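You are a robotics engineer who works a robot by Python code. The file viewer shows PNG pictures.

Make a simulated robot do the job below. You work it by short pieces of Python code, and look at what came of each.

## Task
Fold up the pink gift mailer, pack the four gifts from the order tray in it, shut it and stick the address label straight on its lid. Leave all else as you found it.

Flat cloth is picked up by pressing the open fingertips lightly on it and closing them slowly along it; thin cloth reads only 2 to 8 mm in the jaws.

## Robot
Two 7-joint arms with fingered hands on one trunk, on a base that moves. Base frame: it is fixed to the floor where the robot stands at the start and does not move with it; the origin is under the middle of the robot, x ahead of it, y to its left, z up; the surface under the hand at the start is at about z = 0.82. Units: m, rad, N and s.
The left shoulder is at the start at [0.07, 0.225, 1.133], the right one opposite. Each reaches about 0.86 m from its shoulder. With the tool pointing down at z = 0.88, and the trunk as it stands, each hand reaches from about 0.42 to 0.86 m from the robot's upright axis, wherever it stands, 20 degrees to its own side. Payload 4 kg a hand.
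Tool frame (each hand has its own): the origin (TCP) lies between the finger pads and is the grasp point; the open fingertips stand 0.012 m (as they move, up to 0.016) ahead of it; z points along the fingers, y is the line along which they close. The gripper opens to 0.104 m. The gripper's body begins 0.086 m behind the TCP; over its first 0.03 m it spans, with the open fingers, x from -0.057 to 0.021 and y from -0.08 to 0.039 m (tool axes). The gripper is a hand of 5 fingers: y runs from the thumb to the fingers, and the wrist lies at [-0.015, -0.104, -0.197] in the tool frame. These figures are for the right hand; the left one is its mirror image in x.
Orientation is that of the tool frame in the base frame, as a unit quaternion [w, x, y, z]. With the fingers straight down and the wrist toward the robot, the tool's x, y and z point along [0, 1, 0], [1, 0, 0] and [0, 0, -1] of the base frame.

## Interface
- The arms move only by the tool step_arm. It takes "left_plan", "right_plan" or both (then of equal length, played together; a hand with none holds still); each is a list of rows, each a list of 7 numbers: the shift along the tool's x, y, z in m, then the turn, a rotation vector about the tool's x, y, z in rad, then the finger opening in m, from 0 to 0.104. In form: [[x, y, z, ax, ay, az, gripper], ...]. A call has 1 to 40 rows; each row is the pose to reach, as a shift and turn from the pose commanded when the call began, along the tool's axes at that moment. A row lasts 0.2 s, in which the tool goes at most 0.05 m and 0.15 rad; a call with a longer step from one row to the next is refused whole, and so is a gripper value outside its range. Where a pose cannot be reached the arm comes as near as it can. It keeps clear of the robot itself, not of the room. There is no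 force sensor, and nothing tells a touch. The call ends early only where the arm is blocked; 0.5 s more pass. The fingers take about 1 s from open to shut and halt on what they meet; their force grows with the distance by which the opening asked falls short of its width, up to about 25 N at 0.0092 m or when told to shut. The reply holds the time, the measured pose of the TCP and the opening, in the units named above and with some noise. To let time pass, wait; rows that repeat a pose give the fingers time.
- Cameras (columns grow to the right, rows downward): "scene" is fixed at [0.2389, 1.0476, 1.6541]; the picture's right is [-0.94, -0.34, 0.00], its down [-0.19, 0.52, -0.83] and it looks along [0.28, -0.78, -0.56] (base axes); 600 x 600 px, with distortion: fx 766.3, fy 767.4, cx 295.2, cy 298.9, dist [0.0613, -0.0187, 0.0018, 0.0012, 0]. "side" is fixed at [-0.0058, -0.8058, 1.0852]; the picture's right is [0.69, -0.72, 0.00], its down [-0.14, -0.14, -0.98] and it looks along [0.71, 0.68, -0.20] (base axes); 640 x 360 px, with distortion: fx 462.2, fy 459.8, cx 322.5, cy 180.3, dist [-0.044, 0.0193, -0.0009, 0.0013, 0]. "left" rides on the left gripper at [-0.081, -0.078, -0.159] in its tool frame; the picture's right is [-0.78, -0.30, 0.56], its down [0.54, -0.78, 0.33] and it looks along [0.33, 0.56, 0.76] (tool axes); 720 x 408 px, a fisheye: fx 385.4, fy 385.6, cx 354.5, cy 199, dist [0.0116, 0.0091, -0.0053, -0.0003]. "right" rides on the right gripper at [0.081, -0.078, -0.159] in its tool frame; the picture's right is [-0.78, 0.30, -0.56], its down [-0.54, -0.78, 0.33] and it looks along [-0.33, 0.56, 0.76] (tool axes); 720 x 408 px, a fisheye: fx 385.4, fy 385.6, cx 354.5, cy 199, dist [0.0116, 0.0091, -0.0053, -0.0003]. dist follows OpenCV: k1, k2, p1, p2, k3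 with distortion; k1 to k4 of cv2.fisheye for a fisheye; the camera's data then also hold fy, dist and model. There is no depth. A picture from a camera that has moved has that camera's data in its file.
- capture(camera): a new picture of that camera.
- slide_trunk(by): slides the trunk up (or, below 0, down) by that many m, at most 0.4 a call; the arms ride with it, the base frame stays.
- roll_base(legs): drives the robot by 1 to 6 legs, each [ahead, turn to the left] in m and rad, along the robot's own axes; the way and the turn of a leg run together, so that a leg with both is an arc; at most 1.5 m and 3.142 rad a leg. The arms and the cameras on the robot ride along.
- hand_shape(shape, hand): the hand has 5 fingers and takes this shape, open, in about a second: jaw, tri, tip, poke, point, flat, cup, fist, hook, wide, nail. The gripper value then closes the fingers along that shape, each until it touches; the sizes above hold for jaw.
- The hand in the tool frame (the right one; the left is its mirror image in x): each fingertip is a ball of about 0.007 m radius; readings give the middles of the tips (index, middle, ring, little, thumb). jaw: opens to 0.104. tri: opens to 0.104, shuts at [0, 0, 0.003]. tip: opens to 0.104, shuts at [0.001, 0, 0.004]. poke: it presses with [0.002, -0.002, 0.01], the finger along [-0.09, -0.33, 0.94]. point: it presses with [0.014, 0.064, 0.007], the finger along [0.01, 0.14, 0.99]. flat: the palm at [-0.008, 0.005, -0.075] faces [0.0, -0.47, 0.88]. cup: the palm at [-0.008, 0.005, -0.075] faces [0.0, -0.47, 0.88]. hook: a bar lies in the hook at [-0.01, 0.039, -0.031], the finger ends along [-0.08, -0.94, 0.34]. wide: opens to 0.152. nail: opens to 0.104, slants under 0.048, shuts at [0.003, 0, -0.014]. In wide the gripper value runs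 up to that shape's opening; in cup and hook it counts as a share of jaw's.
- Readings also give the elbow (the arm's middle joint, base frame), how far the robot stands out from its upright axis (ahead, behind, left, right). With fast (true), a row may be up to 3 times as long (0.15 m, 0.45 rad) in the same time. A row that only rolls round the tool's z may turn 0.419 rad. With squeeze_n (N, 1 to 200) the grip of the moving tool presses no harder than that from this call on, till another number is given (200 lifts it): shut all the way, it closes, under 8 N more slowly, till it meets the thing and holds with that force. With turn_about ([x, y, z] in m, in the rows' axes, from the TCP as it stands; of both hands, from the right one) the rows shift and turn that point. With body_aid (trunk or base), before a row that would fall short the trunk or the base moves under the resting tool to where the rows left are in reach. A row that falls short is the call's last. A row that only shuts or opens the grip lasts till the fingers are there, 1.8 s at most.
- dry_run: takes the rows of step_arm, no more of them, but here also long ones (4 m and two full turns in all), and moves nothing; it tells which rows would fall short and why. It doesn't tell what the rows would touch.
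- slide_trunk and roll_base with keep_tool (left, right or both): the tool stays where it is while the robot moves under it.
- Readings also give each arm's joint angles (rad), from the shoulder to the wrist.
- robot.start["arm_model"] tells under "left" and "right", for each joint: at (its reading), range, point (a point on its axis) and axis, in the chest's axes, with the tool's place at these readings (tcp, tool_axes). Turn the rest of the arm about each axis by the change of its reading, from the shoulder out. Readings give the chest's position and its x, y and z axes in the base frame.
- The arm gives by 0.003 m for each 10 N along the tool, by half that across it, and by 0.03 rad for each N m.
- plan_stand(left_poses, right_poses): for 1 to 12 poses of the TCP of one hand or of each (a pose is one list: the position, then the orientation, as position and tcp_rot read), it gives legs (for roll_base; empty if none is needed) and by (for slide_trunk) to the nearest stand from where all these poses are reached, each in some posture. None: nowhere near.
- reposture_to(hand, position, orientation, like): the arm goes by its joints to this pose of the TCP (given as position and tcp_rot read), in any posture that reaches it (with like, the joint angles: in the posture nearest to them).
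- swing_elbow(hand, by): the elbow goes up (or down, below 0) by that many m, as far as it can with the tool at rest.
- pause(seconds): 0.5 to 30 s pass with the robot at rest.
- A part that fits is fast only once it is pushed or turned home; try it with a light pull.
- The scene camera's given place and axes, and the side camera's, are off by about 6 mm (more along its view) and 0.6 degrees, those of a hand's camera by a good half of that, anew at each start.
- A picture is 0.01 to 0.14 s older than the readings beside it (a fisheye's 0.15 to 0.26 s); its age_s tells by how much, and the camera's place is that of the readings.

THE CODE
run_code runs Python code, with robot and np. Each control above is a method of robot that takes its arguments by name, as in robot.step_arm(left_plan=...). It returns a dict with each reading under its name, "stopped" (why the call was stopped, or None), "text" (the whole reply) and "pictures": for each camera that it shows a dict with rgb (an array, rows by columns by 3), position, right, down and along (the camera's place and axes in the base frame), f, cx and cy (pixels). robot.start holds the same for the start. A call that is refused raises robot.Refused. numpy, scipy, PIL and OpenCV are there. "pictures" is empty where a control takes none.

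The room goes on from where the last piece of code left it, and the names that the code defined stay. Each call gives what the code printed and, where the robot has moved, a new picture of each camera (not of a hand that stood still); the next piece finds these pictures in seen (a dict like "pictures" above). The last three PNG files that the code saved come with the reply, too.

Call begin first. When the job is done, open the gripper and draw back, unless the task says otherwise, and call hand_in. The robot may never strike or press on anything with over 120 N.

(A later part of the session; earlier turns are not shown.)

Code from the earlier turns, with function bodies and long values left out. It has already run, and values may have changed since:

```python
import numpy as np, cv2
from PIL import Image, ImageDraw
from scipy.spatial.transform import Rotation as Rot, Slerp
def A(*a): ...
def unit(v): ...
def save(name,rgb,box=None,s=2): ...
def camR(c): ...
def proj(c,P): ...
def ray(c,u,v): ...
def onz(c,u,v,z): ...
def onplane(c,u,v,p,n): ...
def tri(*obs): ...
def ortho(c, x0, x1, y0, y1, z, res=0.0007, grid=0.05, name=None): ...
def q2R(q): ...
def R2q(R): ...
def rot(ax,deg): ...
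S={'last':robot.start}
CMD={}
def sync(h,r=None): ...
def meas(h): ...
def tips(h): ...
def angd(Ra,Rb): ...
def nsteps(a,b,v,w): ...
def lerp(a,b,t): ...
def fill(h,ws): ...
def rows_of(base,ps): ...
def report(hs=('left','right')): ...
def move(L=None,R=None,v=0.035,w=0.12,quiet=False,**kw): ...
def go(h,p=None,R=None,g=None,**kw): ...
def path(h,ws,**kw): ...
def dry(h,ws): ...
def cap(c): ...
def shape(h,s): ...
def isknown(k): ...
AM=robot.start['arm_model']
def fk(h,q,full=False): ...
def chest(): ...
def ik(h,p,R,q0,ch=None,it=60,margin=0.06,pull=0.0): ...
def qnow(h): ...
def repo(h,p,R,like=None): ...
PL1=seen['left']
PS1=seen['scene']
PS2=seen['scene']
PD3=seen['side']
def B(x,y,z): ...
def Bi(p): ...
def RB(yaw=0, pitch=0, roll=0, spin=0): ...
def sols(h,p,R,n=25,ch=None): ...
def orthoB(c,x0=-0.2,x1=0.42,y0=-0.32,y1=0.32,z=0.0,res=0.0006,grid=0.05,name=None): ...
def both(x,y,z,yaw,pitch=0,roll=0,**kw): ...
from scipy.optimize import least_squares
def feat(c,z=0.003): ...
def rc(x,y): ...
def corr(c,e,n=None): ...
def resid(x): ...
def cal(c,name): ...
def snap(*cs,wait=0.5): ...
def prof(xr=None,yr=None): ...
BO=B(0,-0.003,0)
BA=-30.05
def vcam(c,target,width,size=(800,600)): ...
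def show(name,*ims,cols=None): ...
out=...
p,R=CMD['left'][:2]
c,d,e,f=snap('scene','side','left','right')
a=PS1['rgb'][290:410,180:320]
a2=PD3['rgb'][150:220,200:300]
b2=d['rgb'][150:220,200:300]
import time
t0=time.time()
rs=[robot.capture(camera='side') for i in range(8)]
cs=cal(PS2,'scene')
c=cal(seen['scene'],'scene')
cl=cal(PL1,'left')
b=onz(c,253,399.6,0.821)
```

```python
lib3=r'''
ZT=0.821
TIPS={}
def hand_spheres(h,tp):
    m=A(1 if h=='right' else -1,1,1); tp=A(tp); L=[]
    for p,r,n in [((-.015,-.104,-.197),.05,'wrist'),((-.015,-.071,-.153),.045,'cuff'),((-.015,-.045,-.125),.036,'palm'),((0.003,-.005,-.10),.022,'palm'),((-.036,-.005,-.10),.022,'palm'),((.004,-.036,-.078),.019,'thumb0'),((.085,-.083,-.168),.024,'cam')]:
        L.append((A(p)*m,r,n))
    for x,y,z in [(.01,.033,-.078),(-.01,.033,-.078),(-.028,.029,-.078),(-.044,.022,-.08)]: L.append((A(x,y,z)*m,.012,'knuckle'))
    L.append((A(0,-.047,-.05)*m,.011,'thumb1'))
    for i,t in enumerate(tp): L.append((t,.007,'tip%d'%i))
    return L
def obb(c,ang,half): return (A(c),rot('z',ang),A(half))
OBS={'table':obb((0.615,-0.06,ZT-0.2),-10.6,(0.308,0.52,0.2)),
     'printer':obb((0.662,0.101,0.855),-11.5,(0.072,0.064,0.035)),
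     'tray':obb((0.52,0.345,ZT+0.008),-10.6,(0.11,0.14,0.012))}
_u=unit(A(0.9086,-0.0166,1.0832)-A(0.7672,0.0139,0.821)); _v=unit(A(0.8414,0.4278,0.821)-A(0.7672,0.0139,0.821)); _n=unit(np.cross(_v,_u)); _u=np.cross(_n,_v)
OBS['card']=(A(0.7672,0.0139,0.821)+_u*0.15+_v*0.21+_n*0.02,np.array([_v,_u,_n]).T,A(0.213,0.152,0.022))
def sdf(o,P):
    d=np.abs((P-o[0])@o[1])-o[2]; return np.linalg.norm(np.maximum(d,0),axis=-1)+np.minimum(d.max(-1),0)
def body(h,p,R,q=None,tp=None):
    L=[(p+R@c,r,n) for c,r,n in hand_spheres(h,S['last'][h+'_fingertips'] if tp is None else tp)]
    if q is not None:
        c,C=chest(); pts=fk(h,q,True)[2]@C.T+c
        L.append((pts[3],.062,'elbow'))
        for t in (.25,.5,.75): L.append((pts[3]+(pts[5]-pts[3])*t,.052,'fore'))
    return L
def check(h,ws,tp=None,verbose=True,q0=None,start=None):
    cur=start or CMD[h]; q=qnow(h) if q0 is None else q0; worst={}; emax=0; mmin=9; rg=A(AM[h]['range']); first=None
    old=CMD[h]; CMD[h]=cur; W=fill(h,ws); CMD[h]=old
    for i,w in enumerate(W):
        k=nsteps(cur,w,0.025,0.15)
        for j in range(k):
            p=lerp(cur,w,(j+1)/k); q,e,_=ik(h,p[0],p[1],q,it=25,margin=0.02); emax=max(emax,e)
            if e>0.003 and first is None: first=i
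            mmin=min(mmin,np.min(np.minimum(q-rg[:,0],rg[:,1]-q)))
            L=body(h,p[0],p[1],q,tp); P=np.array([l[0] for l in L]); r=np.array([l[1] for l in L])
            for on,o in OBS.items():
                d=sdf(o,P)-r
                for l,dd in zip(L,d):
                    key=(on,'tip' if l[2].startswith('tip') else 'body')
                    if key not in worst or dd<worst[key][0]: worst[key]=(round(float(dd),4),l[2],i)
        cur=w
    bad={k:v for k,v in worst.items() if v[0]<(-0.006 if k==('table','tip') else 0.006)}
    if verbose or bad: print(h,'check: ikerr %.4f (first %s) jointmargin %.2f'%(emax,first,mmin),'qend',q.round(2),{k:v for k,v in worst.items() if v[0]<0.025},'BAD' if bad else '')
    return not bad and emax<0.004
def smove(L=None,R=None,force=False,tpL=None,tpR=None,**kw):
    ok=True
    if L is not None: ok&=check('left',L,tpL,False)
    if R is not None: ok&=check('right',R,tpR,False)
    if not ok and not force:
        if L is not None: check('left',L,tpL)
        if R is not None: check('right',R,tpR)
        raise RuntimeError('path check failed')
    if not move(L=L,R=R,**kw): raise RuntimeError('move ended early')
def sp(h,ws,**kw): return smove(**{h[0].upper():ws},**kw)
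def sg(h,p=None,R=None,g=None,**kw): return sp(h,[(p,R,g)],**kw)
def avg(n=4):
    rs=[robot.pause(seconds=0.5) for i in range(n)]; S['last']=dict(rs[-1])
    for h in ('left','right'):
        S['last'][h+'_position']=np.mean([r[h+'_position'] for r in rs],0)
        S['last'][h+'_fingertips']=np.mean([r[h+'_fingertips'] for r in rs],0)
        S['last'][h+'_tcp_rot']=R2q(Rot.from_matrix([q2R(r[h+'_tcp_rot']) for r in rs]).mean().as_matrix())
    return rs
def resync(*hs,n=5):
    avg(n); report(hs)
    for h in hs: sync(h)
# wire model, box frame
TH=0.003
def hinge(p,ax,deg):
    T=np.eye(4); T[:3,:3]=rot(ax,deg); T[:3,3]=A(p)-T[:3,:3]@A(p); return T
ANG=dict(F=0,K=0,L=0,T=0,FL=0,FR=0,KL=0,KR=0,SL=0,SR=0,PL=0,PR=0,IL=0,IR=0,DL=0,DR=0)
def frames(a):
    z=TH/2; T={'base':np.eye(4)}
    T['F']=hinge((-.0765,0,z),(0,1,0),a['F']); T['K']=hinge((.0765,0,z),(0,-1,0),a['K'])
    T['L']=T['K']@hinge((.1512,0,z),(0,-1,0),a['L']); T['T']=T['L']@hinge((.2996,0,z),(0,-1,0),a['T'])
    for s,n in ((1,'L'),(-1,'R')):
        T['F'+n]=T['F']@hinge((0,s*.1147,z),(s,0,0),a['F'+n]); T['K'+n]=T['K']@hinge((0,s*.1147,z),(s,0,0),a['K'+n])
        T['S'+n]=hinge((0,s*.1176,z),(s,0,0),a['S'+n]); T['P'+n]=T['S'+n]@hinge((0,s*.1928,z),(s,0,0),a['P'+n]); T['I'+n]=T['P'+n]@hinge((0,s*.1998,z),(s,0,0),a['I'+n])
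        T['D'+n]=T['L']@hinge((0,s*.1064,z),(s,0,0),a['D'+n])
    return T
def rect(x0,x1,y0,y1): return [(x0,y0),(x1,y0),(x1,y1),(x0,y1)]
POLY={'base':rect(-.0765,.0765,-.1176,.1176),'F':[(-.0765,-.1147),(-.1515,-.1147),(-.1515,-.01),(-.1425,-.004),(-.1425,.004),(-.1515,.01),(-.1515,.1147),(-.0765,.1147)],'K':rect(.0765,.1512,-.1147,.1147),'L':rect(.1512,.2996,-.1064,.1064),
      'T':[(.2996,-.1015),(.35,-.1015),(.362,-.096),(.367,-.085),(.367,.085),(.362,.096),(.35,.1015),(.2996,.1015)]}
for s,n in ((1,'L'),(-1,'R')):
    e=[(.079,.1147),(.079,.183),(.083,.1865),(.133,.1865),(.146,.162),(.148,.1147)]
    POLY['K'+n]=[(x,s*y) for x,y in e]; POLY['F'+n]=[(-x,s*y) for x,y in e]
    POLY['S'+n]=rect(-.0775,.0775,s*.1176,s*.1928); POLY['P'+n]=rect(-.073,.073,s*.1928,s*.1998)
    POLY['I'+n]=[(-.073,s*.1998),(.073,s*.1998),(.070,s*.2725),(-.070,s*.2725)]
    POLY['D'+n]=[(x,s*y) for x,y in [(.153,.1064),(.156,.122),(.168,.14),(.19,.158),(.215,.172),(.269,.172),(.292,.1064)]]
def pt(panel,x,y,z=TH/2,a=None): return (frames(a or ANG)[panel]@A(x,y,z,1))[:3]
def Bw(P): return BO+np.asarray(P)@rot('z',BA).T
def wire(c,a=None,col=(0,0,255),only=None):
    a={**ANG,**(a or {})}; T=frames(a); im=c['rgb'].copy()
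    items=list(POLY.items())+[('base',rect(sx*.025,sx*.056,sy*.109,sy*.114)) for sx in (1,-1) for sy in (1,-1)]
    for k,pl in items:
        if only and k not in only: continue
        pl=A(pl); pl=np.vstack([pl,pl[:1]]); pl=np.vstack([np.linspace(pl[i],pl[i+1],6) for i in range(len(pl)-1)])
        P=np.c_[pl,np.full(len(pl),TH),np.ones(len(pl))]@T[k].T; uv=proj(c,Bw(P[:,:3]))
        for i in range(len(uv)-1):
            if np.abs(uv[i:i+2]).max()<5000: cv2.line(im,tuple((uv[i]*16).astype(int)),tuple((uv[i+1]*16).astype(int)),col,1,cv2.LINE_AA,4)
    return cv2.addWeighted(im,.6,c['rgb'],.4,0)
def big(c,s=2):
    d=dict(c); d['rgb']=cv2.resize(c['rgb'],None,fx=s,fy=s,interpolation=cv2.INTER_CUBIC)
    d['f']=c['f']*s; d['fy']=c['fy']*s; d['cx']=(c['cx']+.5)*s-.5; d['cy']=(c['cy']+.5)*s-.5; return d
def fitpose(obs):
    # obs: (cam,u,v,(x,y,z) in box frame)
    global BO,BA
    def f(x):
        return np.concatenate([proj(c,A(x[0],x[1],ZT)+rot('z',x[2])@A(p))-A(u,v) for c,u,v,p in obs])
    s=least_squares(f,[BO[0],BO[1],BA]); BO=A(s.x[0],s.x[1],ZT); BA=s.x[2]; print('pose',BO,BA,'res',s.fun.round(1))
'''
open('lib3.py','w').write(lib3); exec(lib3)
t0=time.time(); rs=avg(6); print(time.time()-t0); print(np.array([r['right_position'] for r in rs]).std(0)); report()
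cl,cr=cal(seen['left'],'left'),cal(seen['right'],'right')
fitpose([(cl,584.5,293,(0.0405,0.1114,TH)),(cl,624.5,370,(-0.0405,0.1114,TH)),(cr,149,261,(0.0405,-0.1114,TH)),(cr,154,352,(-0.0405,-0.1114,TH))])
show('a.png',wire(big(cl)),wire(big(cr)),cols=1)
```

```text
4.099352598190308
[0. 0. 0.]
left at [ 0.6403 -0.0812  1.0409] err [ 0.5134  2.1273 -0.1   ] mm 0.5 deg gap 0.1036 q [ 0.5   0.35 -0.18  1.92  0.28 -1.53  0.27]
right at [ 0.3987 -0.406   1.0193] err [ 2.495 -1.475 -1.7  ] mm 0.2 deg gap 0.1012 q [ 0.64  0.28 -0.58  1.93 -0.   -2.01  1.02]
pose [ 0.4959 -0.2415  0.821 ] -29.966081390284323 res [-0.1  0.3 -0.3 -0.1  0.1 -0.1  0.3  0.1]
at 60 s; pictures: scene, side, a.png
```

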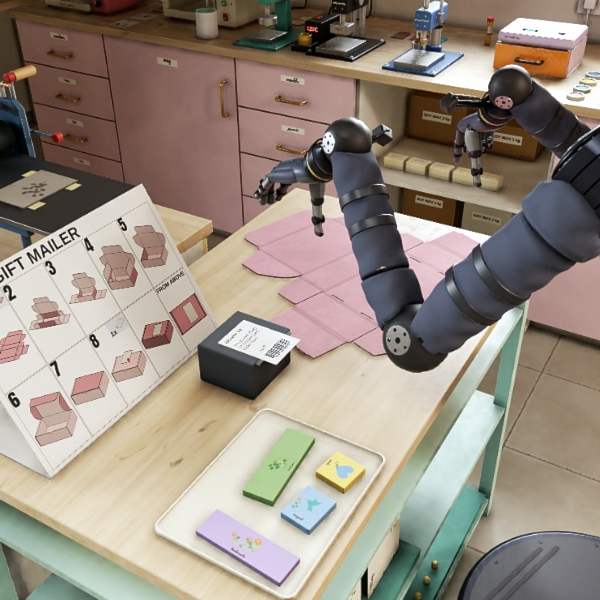

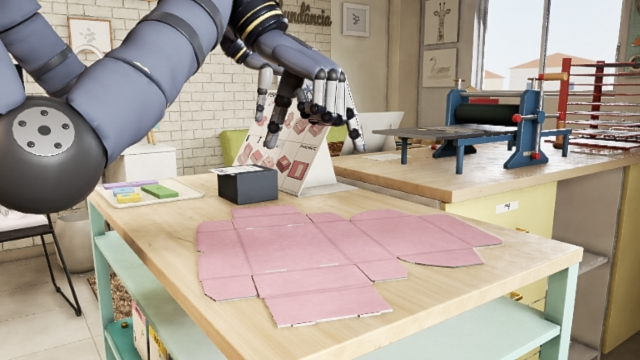

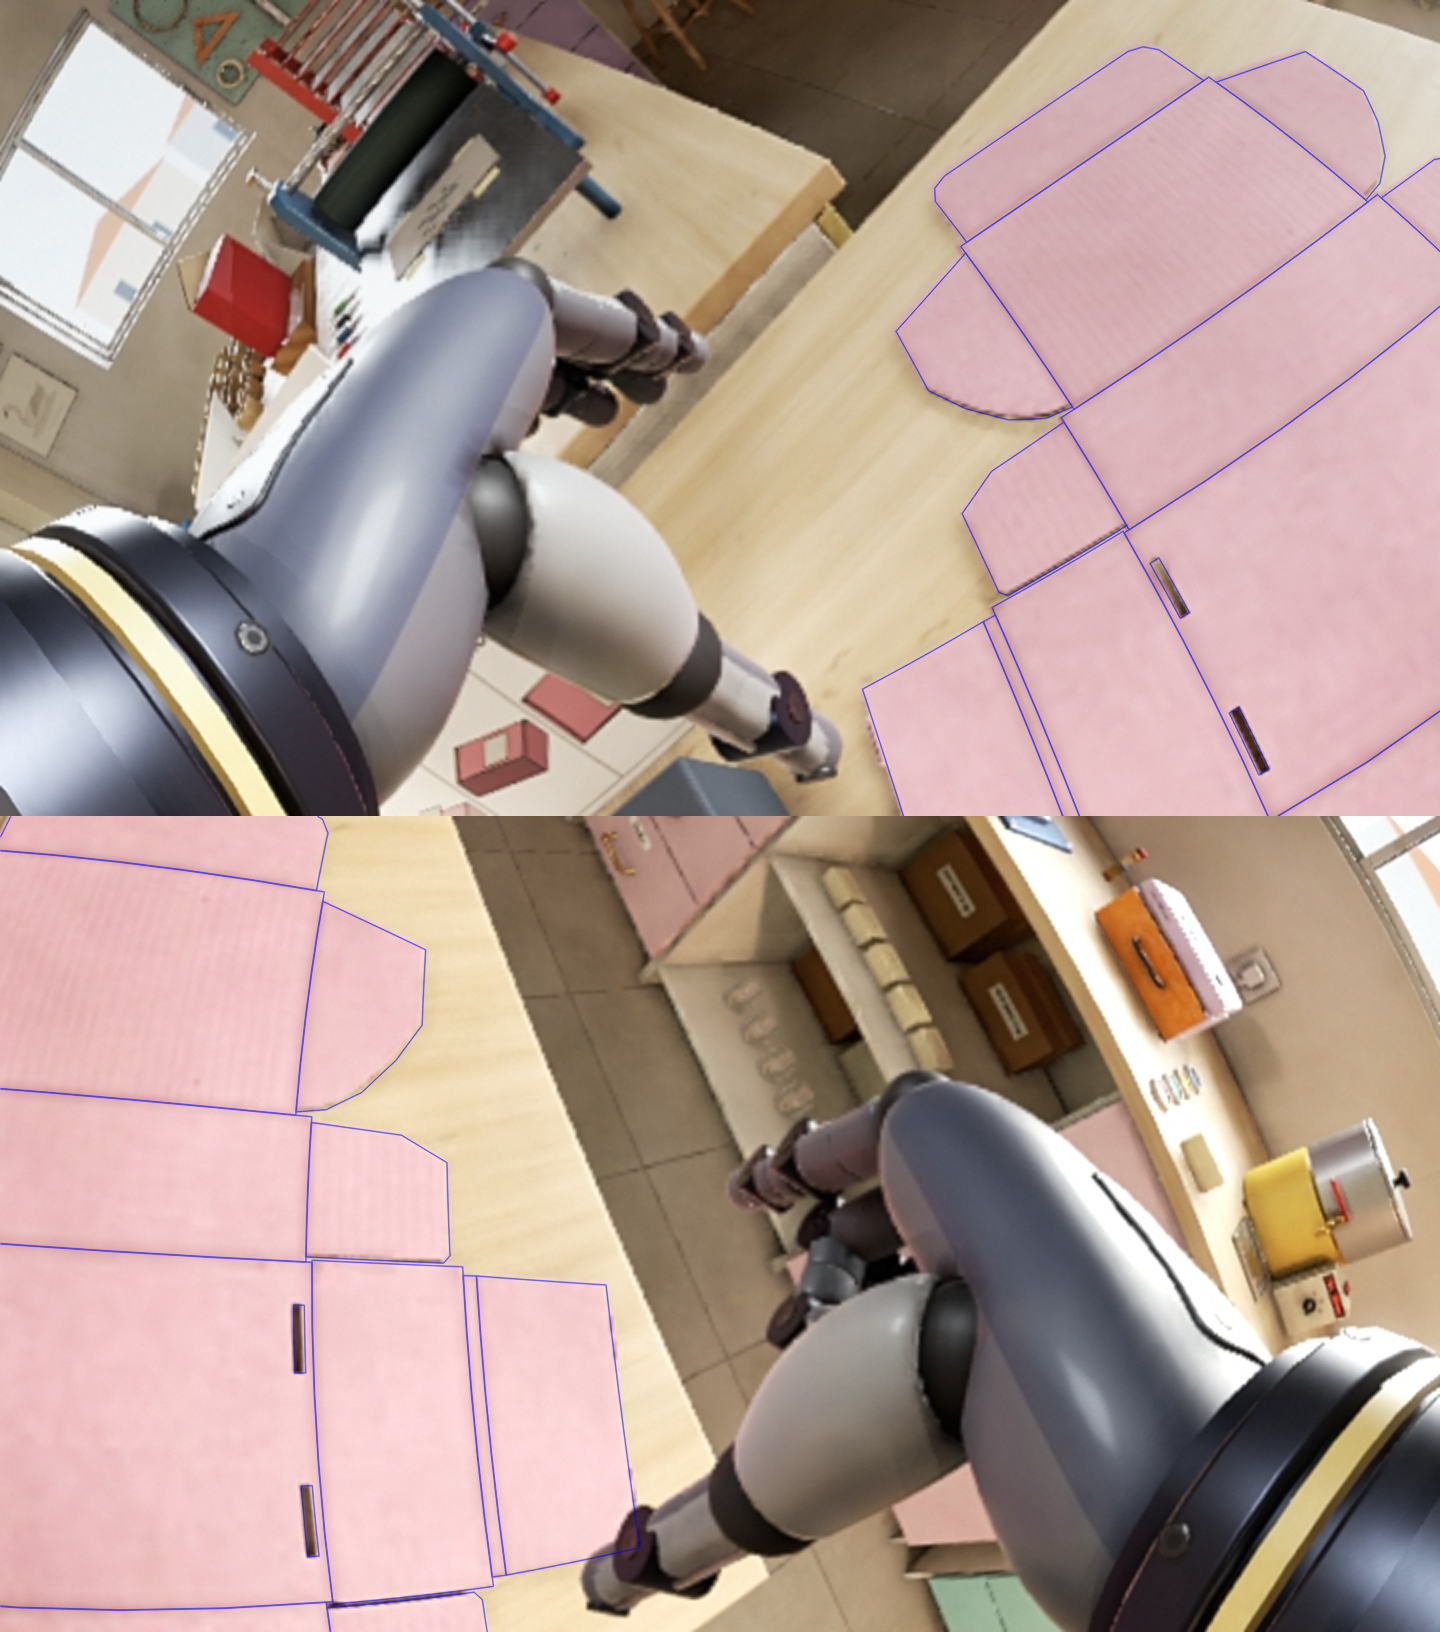

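```python
resync('left','right',n=1)
sg('left',B(0.03,0.075,0.04),RB(-70,0),0.06)
sg('left',B(0.03,0.075,0.019),v=0.01)
def down(h,n,dz=0.001,tip=None):
    for i in range(n):
        go(h,CMD[h][0]-A(0,0,dz),quiet=True); S['last']=robot.pause(seconds=0.5)
        p,R=meas(h); print('cmd z %.4f'%(CMD[h][0][2]-ZT),'err',((p-CMD[h][0])*1000).round(1),'tips z',((tips(h)[:,2]-ZT)*1000).round(1),'gap',S['last'][h+'_finger_gap'])
down('left',7)
```

```text
left at [ 0.6403 -0.0812  1.0409] err [ 0.5134  2.1607 -0.1   ] mm 0.5 deg gap 0.1036 q [ 0.5   0.35 -0.18  1.92  0.28 -1.53  0.27]
right at [ 0.3987 -0.406   1.0193] err [ 2.495  -1.4416 -1.7   ] mm 0.2 deg gap 0.1012 q [ 0.64  0.28 -0.58  1.93 -0.   -2.01  1.02]
left at [ 0.5594 -0.1911  0.8593] err [ 0.0547  0.3945 -1.7   ] mm 0.4 deg gap 0.0594 q [ 0.62  0.29 -0.51  1.25  1.01 -1.29 -0.91]
left at [ 0.5584 -0.1923  0.8387] err [-0.9453 -0.8055 -1.3   ] mm 0.4 deg gap 0.0604 q [ 0.61  0.27 -0.52  1.2   1.   -1.25 -0.95]
cmd z 0.0180 err [-0.4  1.1 -0.7] tips z [13.3 13.3 17.  31.1 14. ] gap 0.0604
cmd z 0.0170 err [ 0.1 -0.4 -2.3] tips z [10.7 10.7 14.4 28.5 11.4] gap 0.0604
cmd z 0.0160 err [ 0.1 -0.3 -1.3] tips z [10.7 10.7 14.4 28.5 11.4] gap 0.0604
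cmd z 0.0150 err [-1.5  0.2 -1.7] tips z [ 9.3  9.3 13.  27.1 10. ] gap 0.0601
cmd z 0.0140 err [-1.5 -0.1 -1.1] tips z [ 9.1  9.1 12.7 26.9  9.5] gap 0.0601
cmd z 0.0130 err [-1.8 -0.   0.5] tips z [ 9.3  9.7 13.4 27.6 10. ] gap 0.0602
cmd z 0.0120 err [ 0.1 -0.8  2.3] tips z [10.1 10.5 14.1 28.3 10.9] gap 0.0601
at 72 s; pictures: scene, left, side
```

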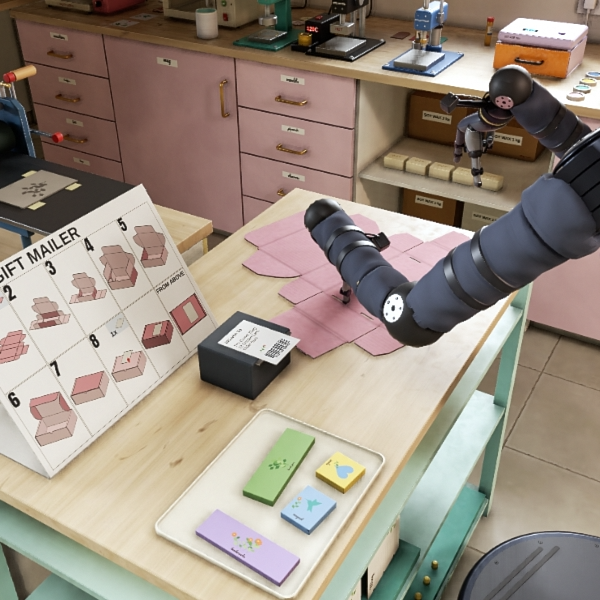

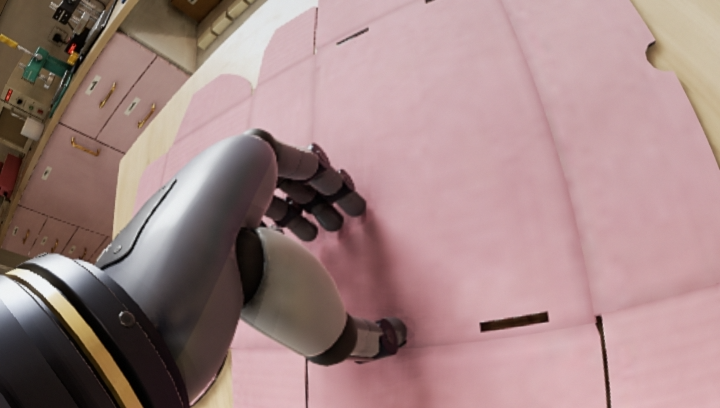

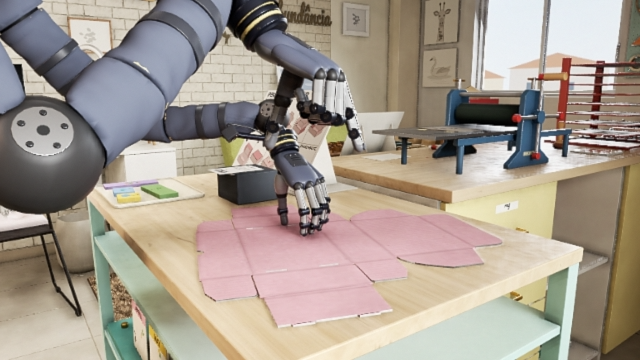

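```python
def at(t,P,R): return (A(P)-R@A(t),R)
go('right',g=0.04)
print(S['last']['right_fingertips'])
THN=A(S['last']['right_fingertips'][4])
Rf=RB(0,6)
ws=[at(THN,B(-0.166,-0.06,0.12),Rf),at(THN,B(-0.166,-0.06,0.02),Rf)]
check('right',ws)
sp('right',ws); sp('right',[at(THN,B(-0.166,-0.06,0.012),Rf)],v=0.005)
down('right',7)
```

```text
right at [ 0.3967 -0.4062  1.0206] err [-2.  -0.2  1.3] mm 0.1 deg gap 0.0409 q [ 0.64  0.28 -0.58  1.93 -0.   -2.01  1.02]
[[0.0009, 0.0274, -0.0137], [-0.0095, -0.0035, -0.047], [-0.0247, -0.0068, -0.0549], [-0.0354, -0.0082, -0.0607], [0.0013, -0.0275, -0.0151]]
right check: ikerr 0.0000 (first None) jointmargin 0.03 qend [ 0.24  0.35 -1.08  1.96 -0.3  -1.43  1.15] {('table', 'tip'): (0.013, 'tip4', 1)} 
right at [ 0.3446 -0.2252  0.8306] err [-1.927   0.9236  1.7427] mm 0.4 deg gap 0.0409 q [ 0.24  0.35 -1.09  1.97 -0.3  -1.44  1.16]
right at [ 0.3442 -0.2249  0.8227] err [-2.327   1.2236  1.8427] mm 0.3 deg gap 0.0409 q [ 0.24  0.36 -1.09  1.95 -0.31 -1.42  1.17]
cmd z -0.0011 err [-1.8  1.6  2.7] tips z [18.1 47.9 55.4 61.  13.5] gap 0.0409
cmd z -0.0021 err [-2.2  2.2  0.6] tips z [15.  44.8 52.3 57.9 10.4] gap 0.0409
cmd z -0.0031 err [-2.4  1.7  1. ] tips z [14.4 44.2 51.7 57.3  9.8] gap 0.0409
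cmd z -0.0041 err [-2.5  2.1  3. ] tips z [15.4 45.2 52.7 58.3 10.8] gap 0.0409
cmd z -0.0051 err [-1.9  1.8  2.4] tips z [13.8 43.6 51.1 56.7  9.2] gap 0.0409
cmd z -0.0061 err [-2.3  2.1  1.4] tips z [11.8 41.6 49.1 54.7  7.2] gap 0.0409
cmd z -0.0071 err [-2.2  0.1  1.2] tips z [10.5 40.5 47.9 53.5  6.1] gap 0.0409
at 85 s; pictures: scene, right, side
```

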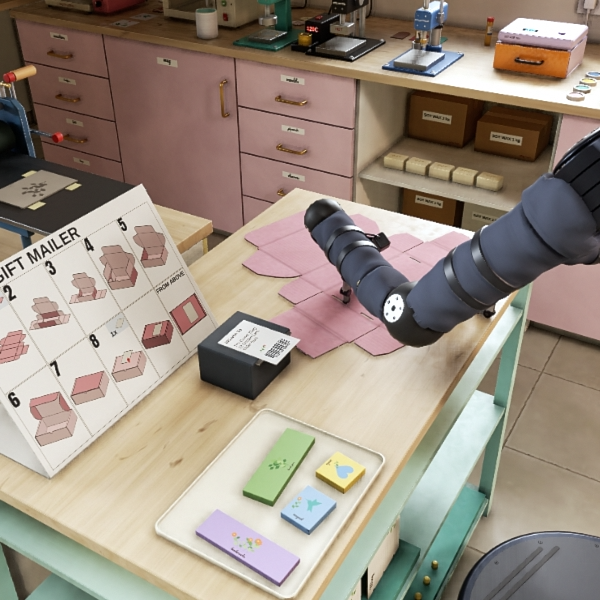

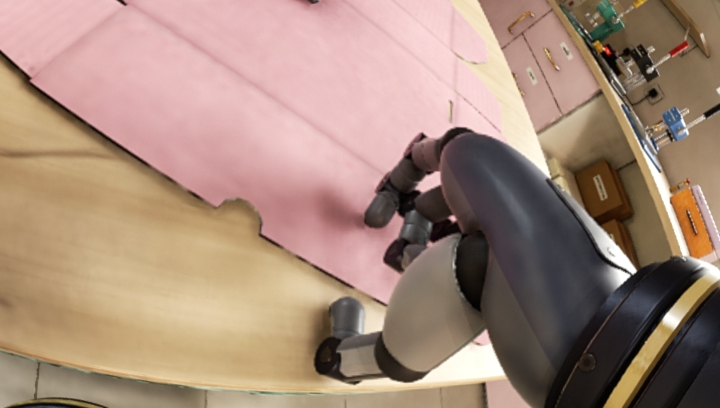

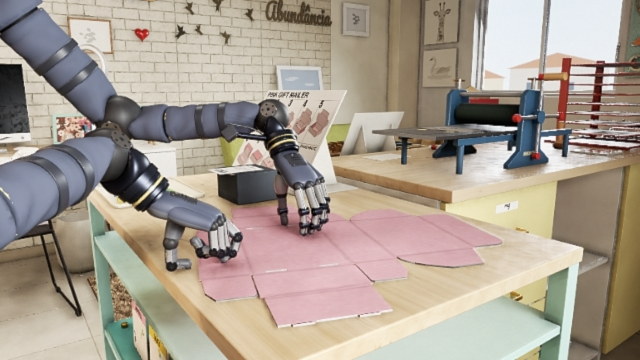

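```python
Rf=RB(0,10)
sp('right',[at(THN,B(-0.166,-0.06,0.007),Rf)],v=0.005)
down('right',5)
c,d=snap('right','side',wait=0); t=B(-0.15,-0.06,0.015)
show('a.png',vcam(c,t,0.14),vcam(d,t,0.14))
```

```text
right at [ 0.3437 -0.2257  0.8196] err [-3.4997  0.8115  1.6953] mm 0.2 deg gap 0.0408 q [ 0.21  0.36 -1.12  1.94 -0.41 -1.38  1.22]
cmd z -0.0041 err [-2.7  2.5  1.4] tips z [15.5 43.  50.2 55.6  7.1] gap 0.0408
cmd z -0.0051 err [-1.5  1.   2.6] tips z [15.7 43.2 50.4 55.8  8.6] gap 0.0418
cmd z -0.0061 err [-2.9  2.7  2.4] tips z [14.5 42.  49.2 54.6  6.7] gap 0.0409
cmd z -0.0071 err [-2.6  2.8  3.1] tips z [14.1 41.7 48.9 54.4  6.4] gap 0.041
cmd z -0.0081 err [-2.6  2.7  4.1] tips z [14.1 41.7 48.9 54.4  6.4] gap 0.041
at 90 s; pictures: scene, right, side, a.png
```

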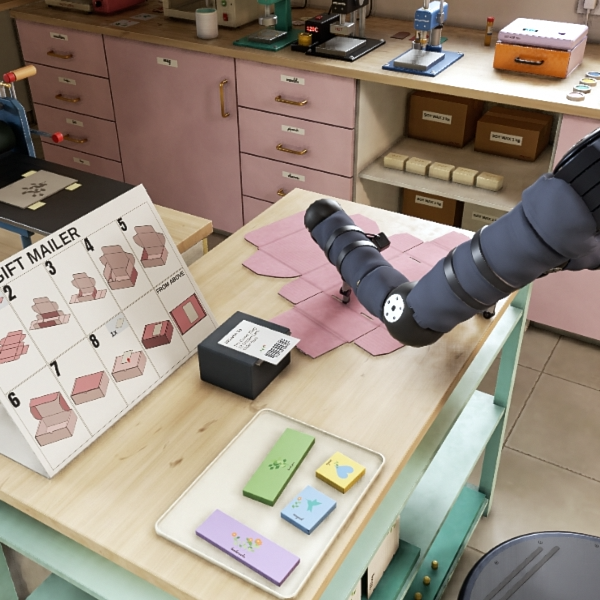

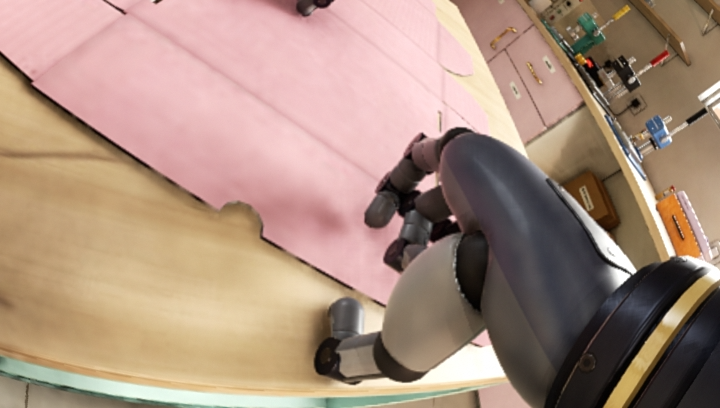

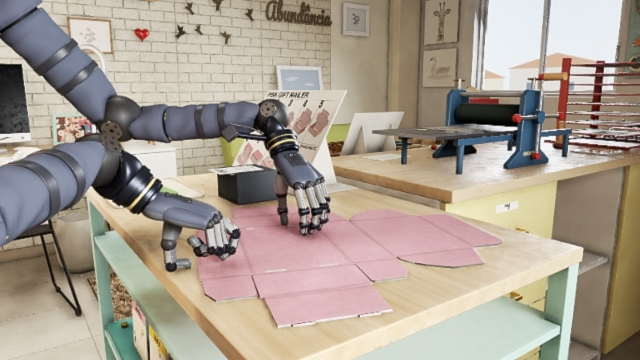

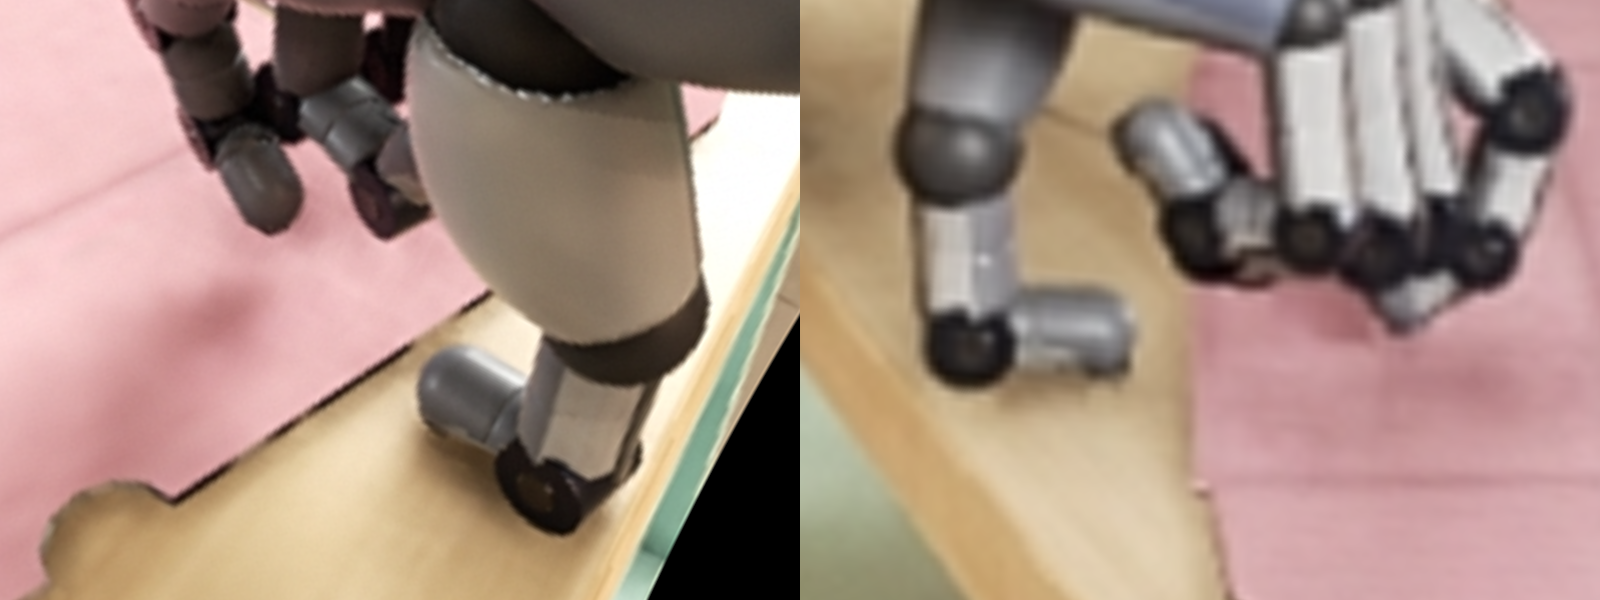

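```python
Rf=RB(0,7)
outs=[]
for x in (-0.156,-0.151,-0.146):
    sp('right',[at(THN,B(x,-0.06,0.003),Rf)],v=0.003,force=True)
    c,d=snap('right','side'); print(Bi(tips('right'))[[0,4]]); outs+=[vcam(c,t,0.14,(640,480)),vcam(d,t,0.14,(640,480))]
show('a.png',*outs,cols=2)
```

```text
right at [ 0.3518 -0.2283  0.8167] err [-3.5699  2.9221  4.336 ] mm 0.4 deg gap 0.041 q [ 0.24  0.35 -1.09  1.91 -0.32 -1.38  1.18]
[[-0.1055 -0.0598  0.0122]
 [-0.1602 -0.057   0.0067]]
right at [ 0.3563 -0.23    0.8162] err [-3.4015  3.7196  3.836 ] mm 0.4 deg gap 0.0409 q [ 0.25  0.35 -1.08  1.9  -0.31 -1.38  1.17]
[[-0.1008 -0.0586  0.0123]
 [-0.156  -0.0569  0.0066]]
right at [ 0.3604 -0.2324  0.8154] err [-3.6332  3.817   3.036 ] mm 0.4 deg gap 0.041 q [ 0.26  0.34 -1.07  1.88 -0.3  -1.37  1.16]
[[-0.0953 -0.0611  0.0116]
 [-0.1507 -0.0588  0.0063]]
at 94 s; pictures: scene, right, side, a.png
```

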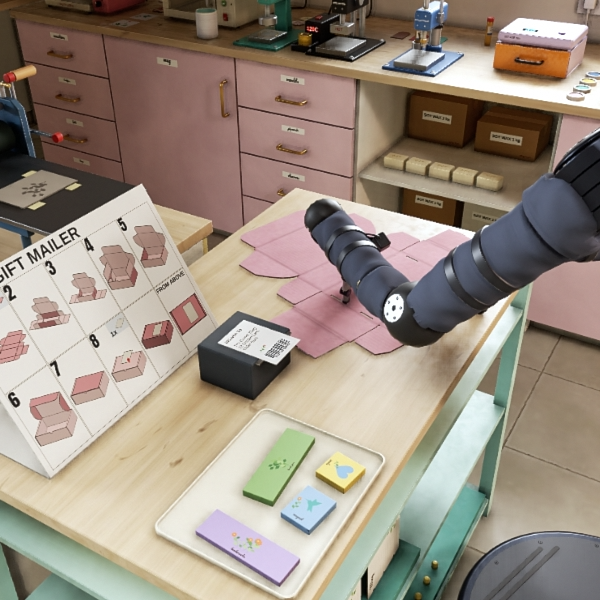

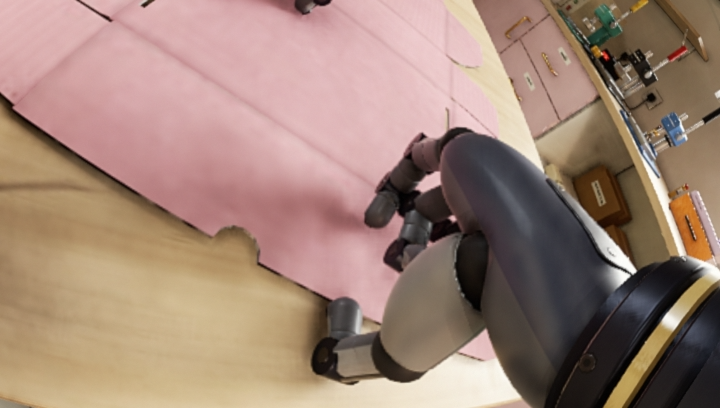

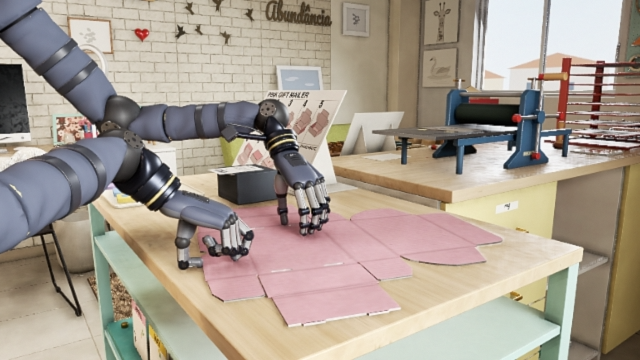

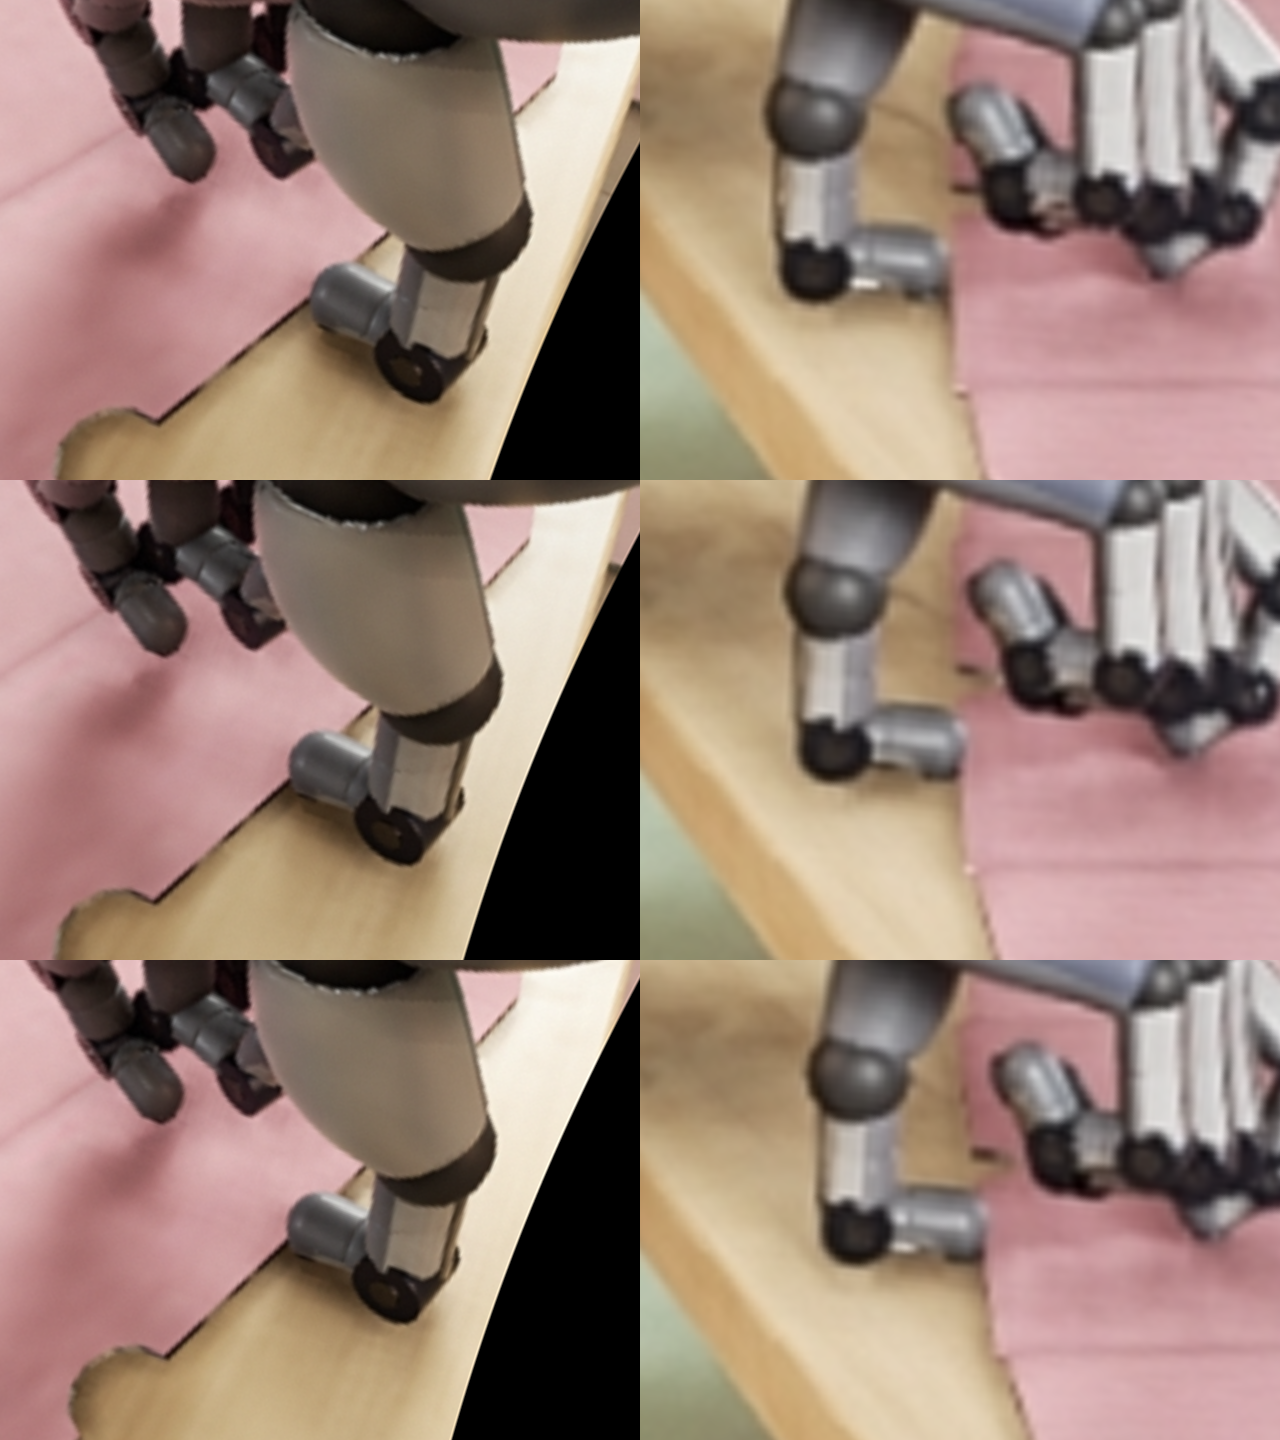

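```python
outs=[]
for x,z in ((-0.146,0.009),(-0.1455,0.014),(-0.144,0.022)):
    sp('right',[at(THN,B(x,-0.06,z),Rf)],v=0.002,force=True)
    c,d=snap('right','side'); print(Bi(tips('right'))[[0,4]]); outs+=[vcam(c,t,0.14,(640,480)),vcam(d,t,0.14,(640,480))]
show('a.png',*outs,cols=2)
```

```text
right at [ 0.3604 -0.2336  0.8199] err [-3.6332  2.617   1.536 ] mm 0.3 deg gap 0.0409 q [ 0.26  0.34 -1.07  1.9  -0.3  -1.38  1.16]
[[-0.0955 -0.06    0.016 ]
 [-0.15   -0.0571  0.0094]]
right at [ 0.3617 -0.2347  0.8239] err [-2.7663  1.7668  0.536 ] mm 0.3 deg gap 0.0404 q [ 0.26  0.34 -1.07  1.91 -0.3  -1.39  1.15]
[[-0.094  -0.0604  0.0197]
 [-0.1488 -0.0602  0.0142]]
right at [ 0.3636 -0.2359  0.8337] err [-2.1658  1.316   2.336 ] mm 0.3 deg gap 0.0404 q [ 0.28  0.35 -1.07  1.93 -0.28 -1.42  1.15]
[[-0.0914 -0.0605  0.0296]
 [-0.1462 -0.0603  0.0241]]
at 99 s; pictures: scene, right, side, a.png
```

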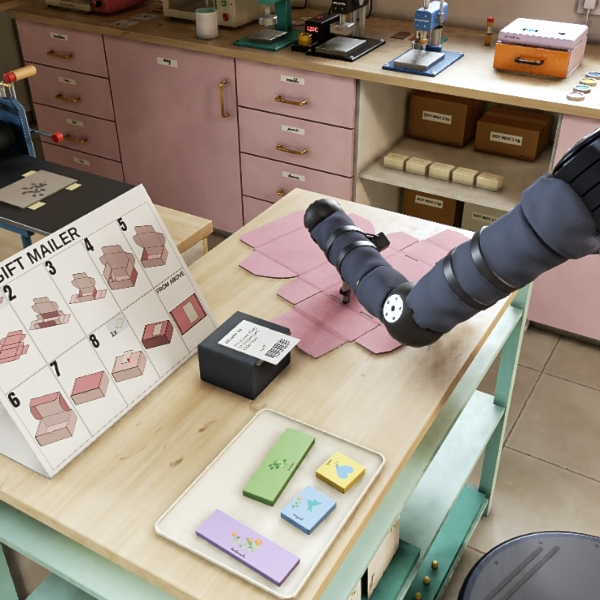

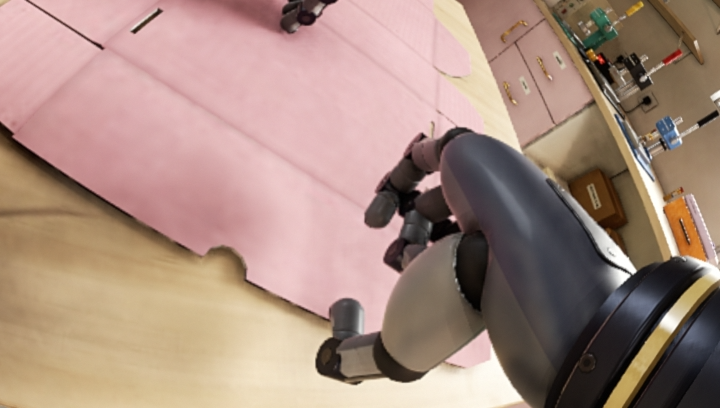

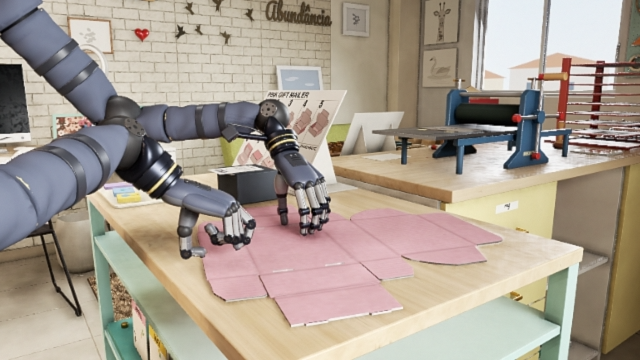

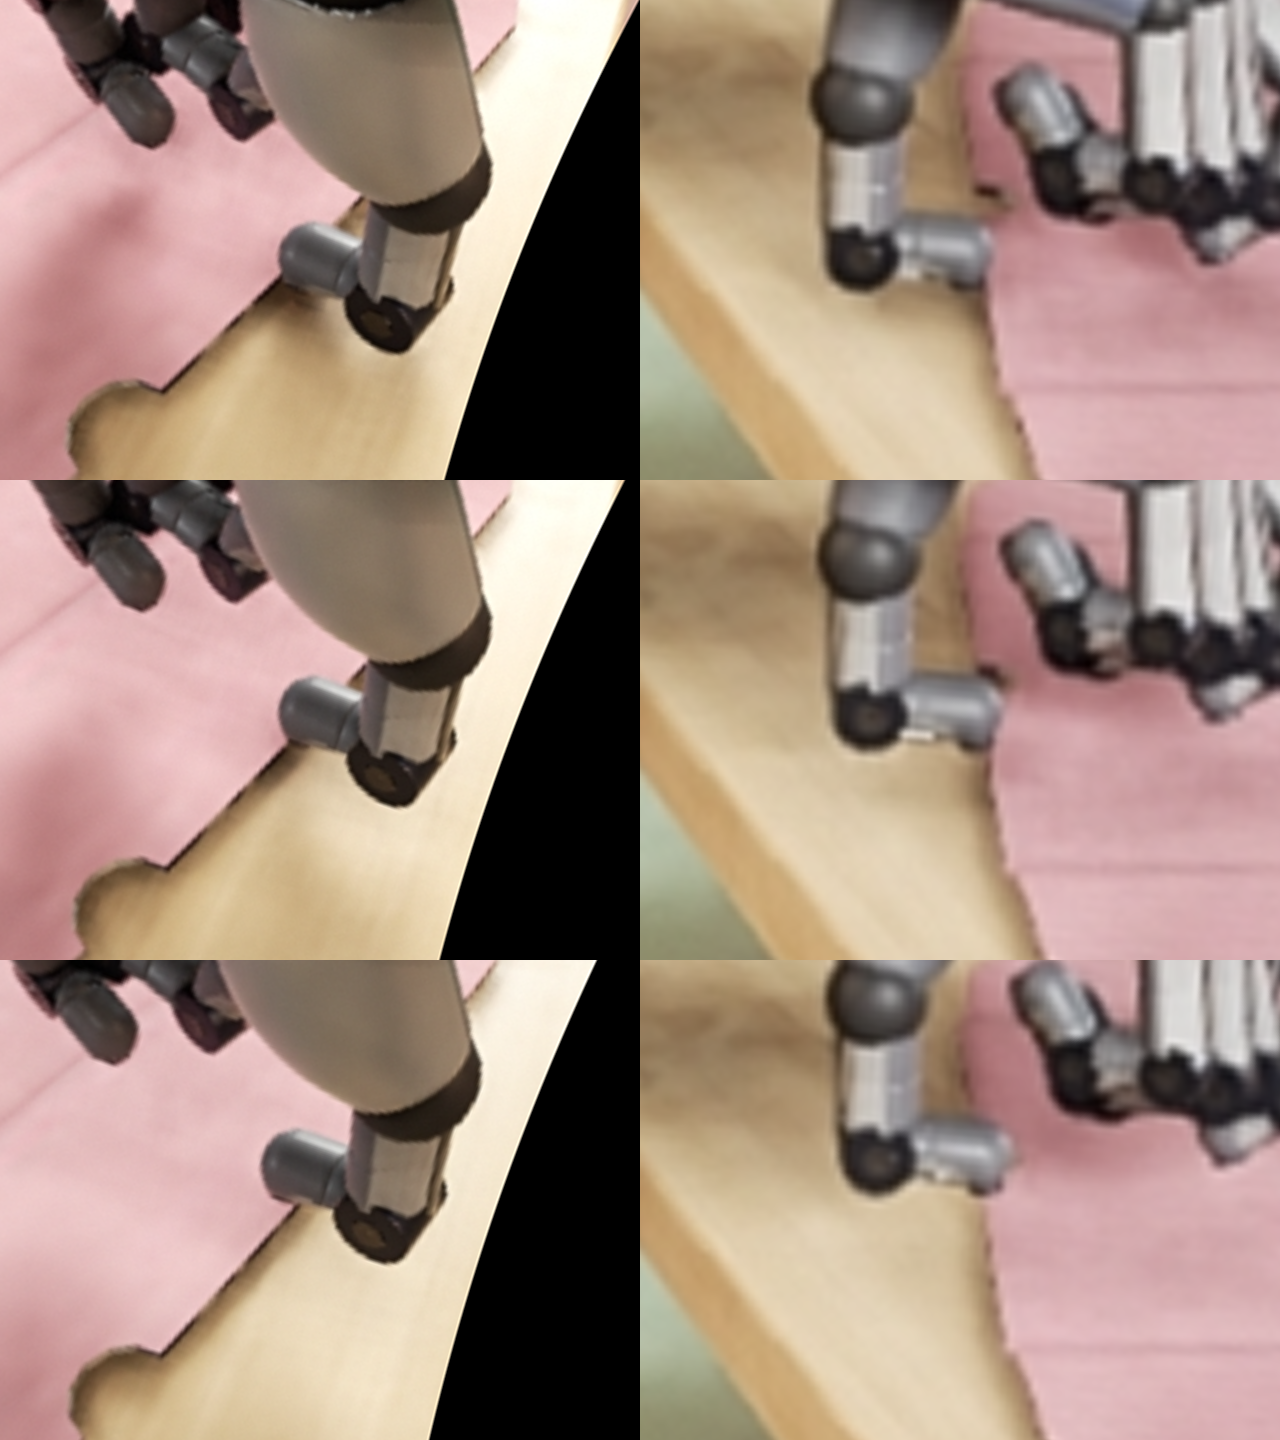

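```python
sg('right',CMD['right'][0]+A(0,0,0.06))
shape('right','jaw')
lib4=r'''
def pinkf(rgb):
    lab=cv2.cvtColor(rgb.astype(np.float32)/255,cv2.COLOR_RGB2Lab); return lab[...,1]-0.5*lab[...,2]
def armdist(pl=None,pr=None):
    pl=pl or CMD['left']; pr=pr or CMD['right']
    a=body('left',pl[0],pl[1],ik('left',pl[0],pl[1],qnow('left'))[0]); b=body('right',pr[0],pr[1],ik('right',pr[0],pr[1],qnow('right'))[0])
    return min((round(float(np.linalg.norm(x[0]-y[0])-x[1]-y[1]),3),x[2],y[2]) for x in a for y in b)
'''
exec(lib4)
resync('right',n=1)
cl,cr,d=snap('left','right','side')
show('a.png',wire(big(cl)),wire(big(cr)),cols=1)
```

```text
right at [ 0.3651 -0.2361  0.8934] err [-0.6658  1.116   2.036 ] mm 0.4 deg gap 0.0404 q [ 0.34  0.33 -1.04  2.07 -0.22 -1.58  1.07]
right at [ 0.3649 -0.2361  0.8934] err [-0.8658  1.116   2.036 ] mm 0.3 deg gap 0.1041 q [ 0.34  0.33 -1.04  2.07 -0.22 -1.58  1.07]
at 102 s; pictures: scene, right, side, a.png
```

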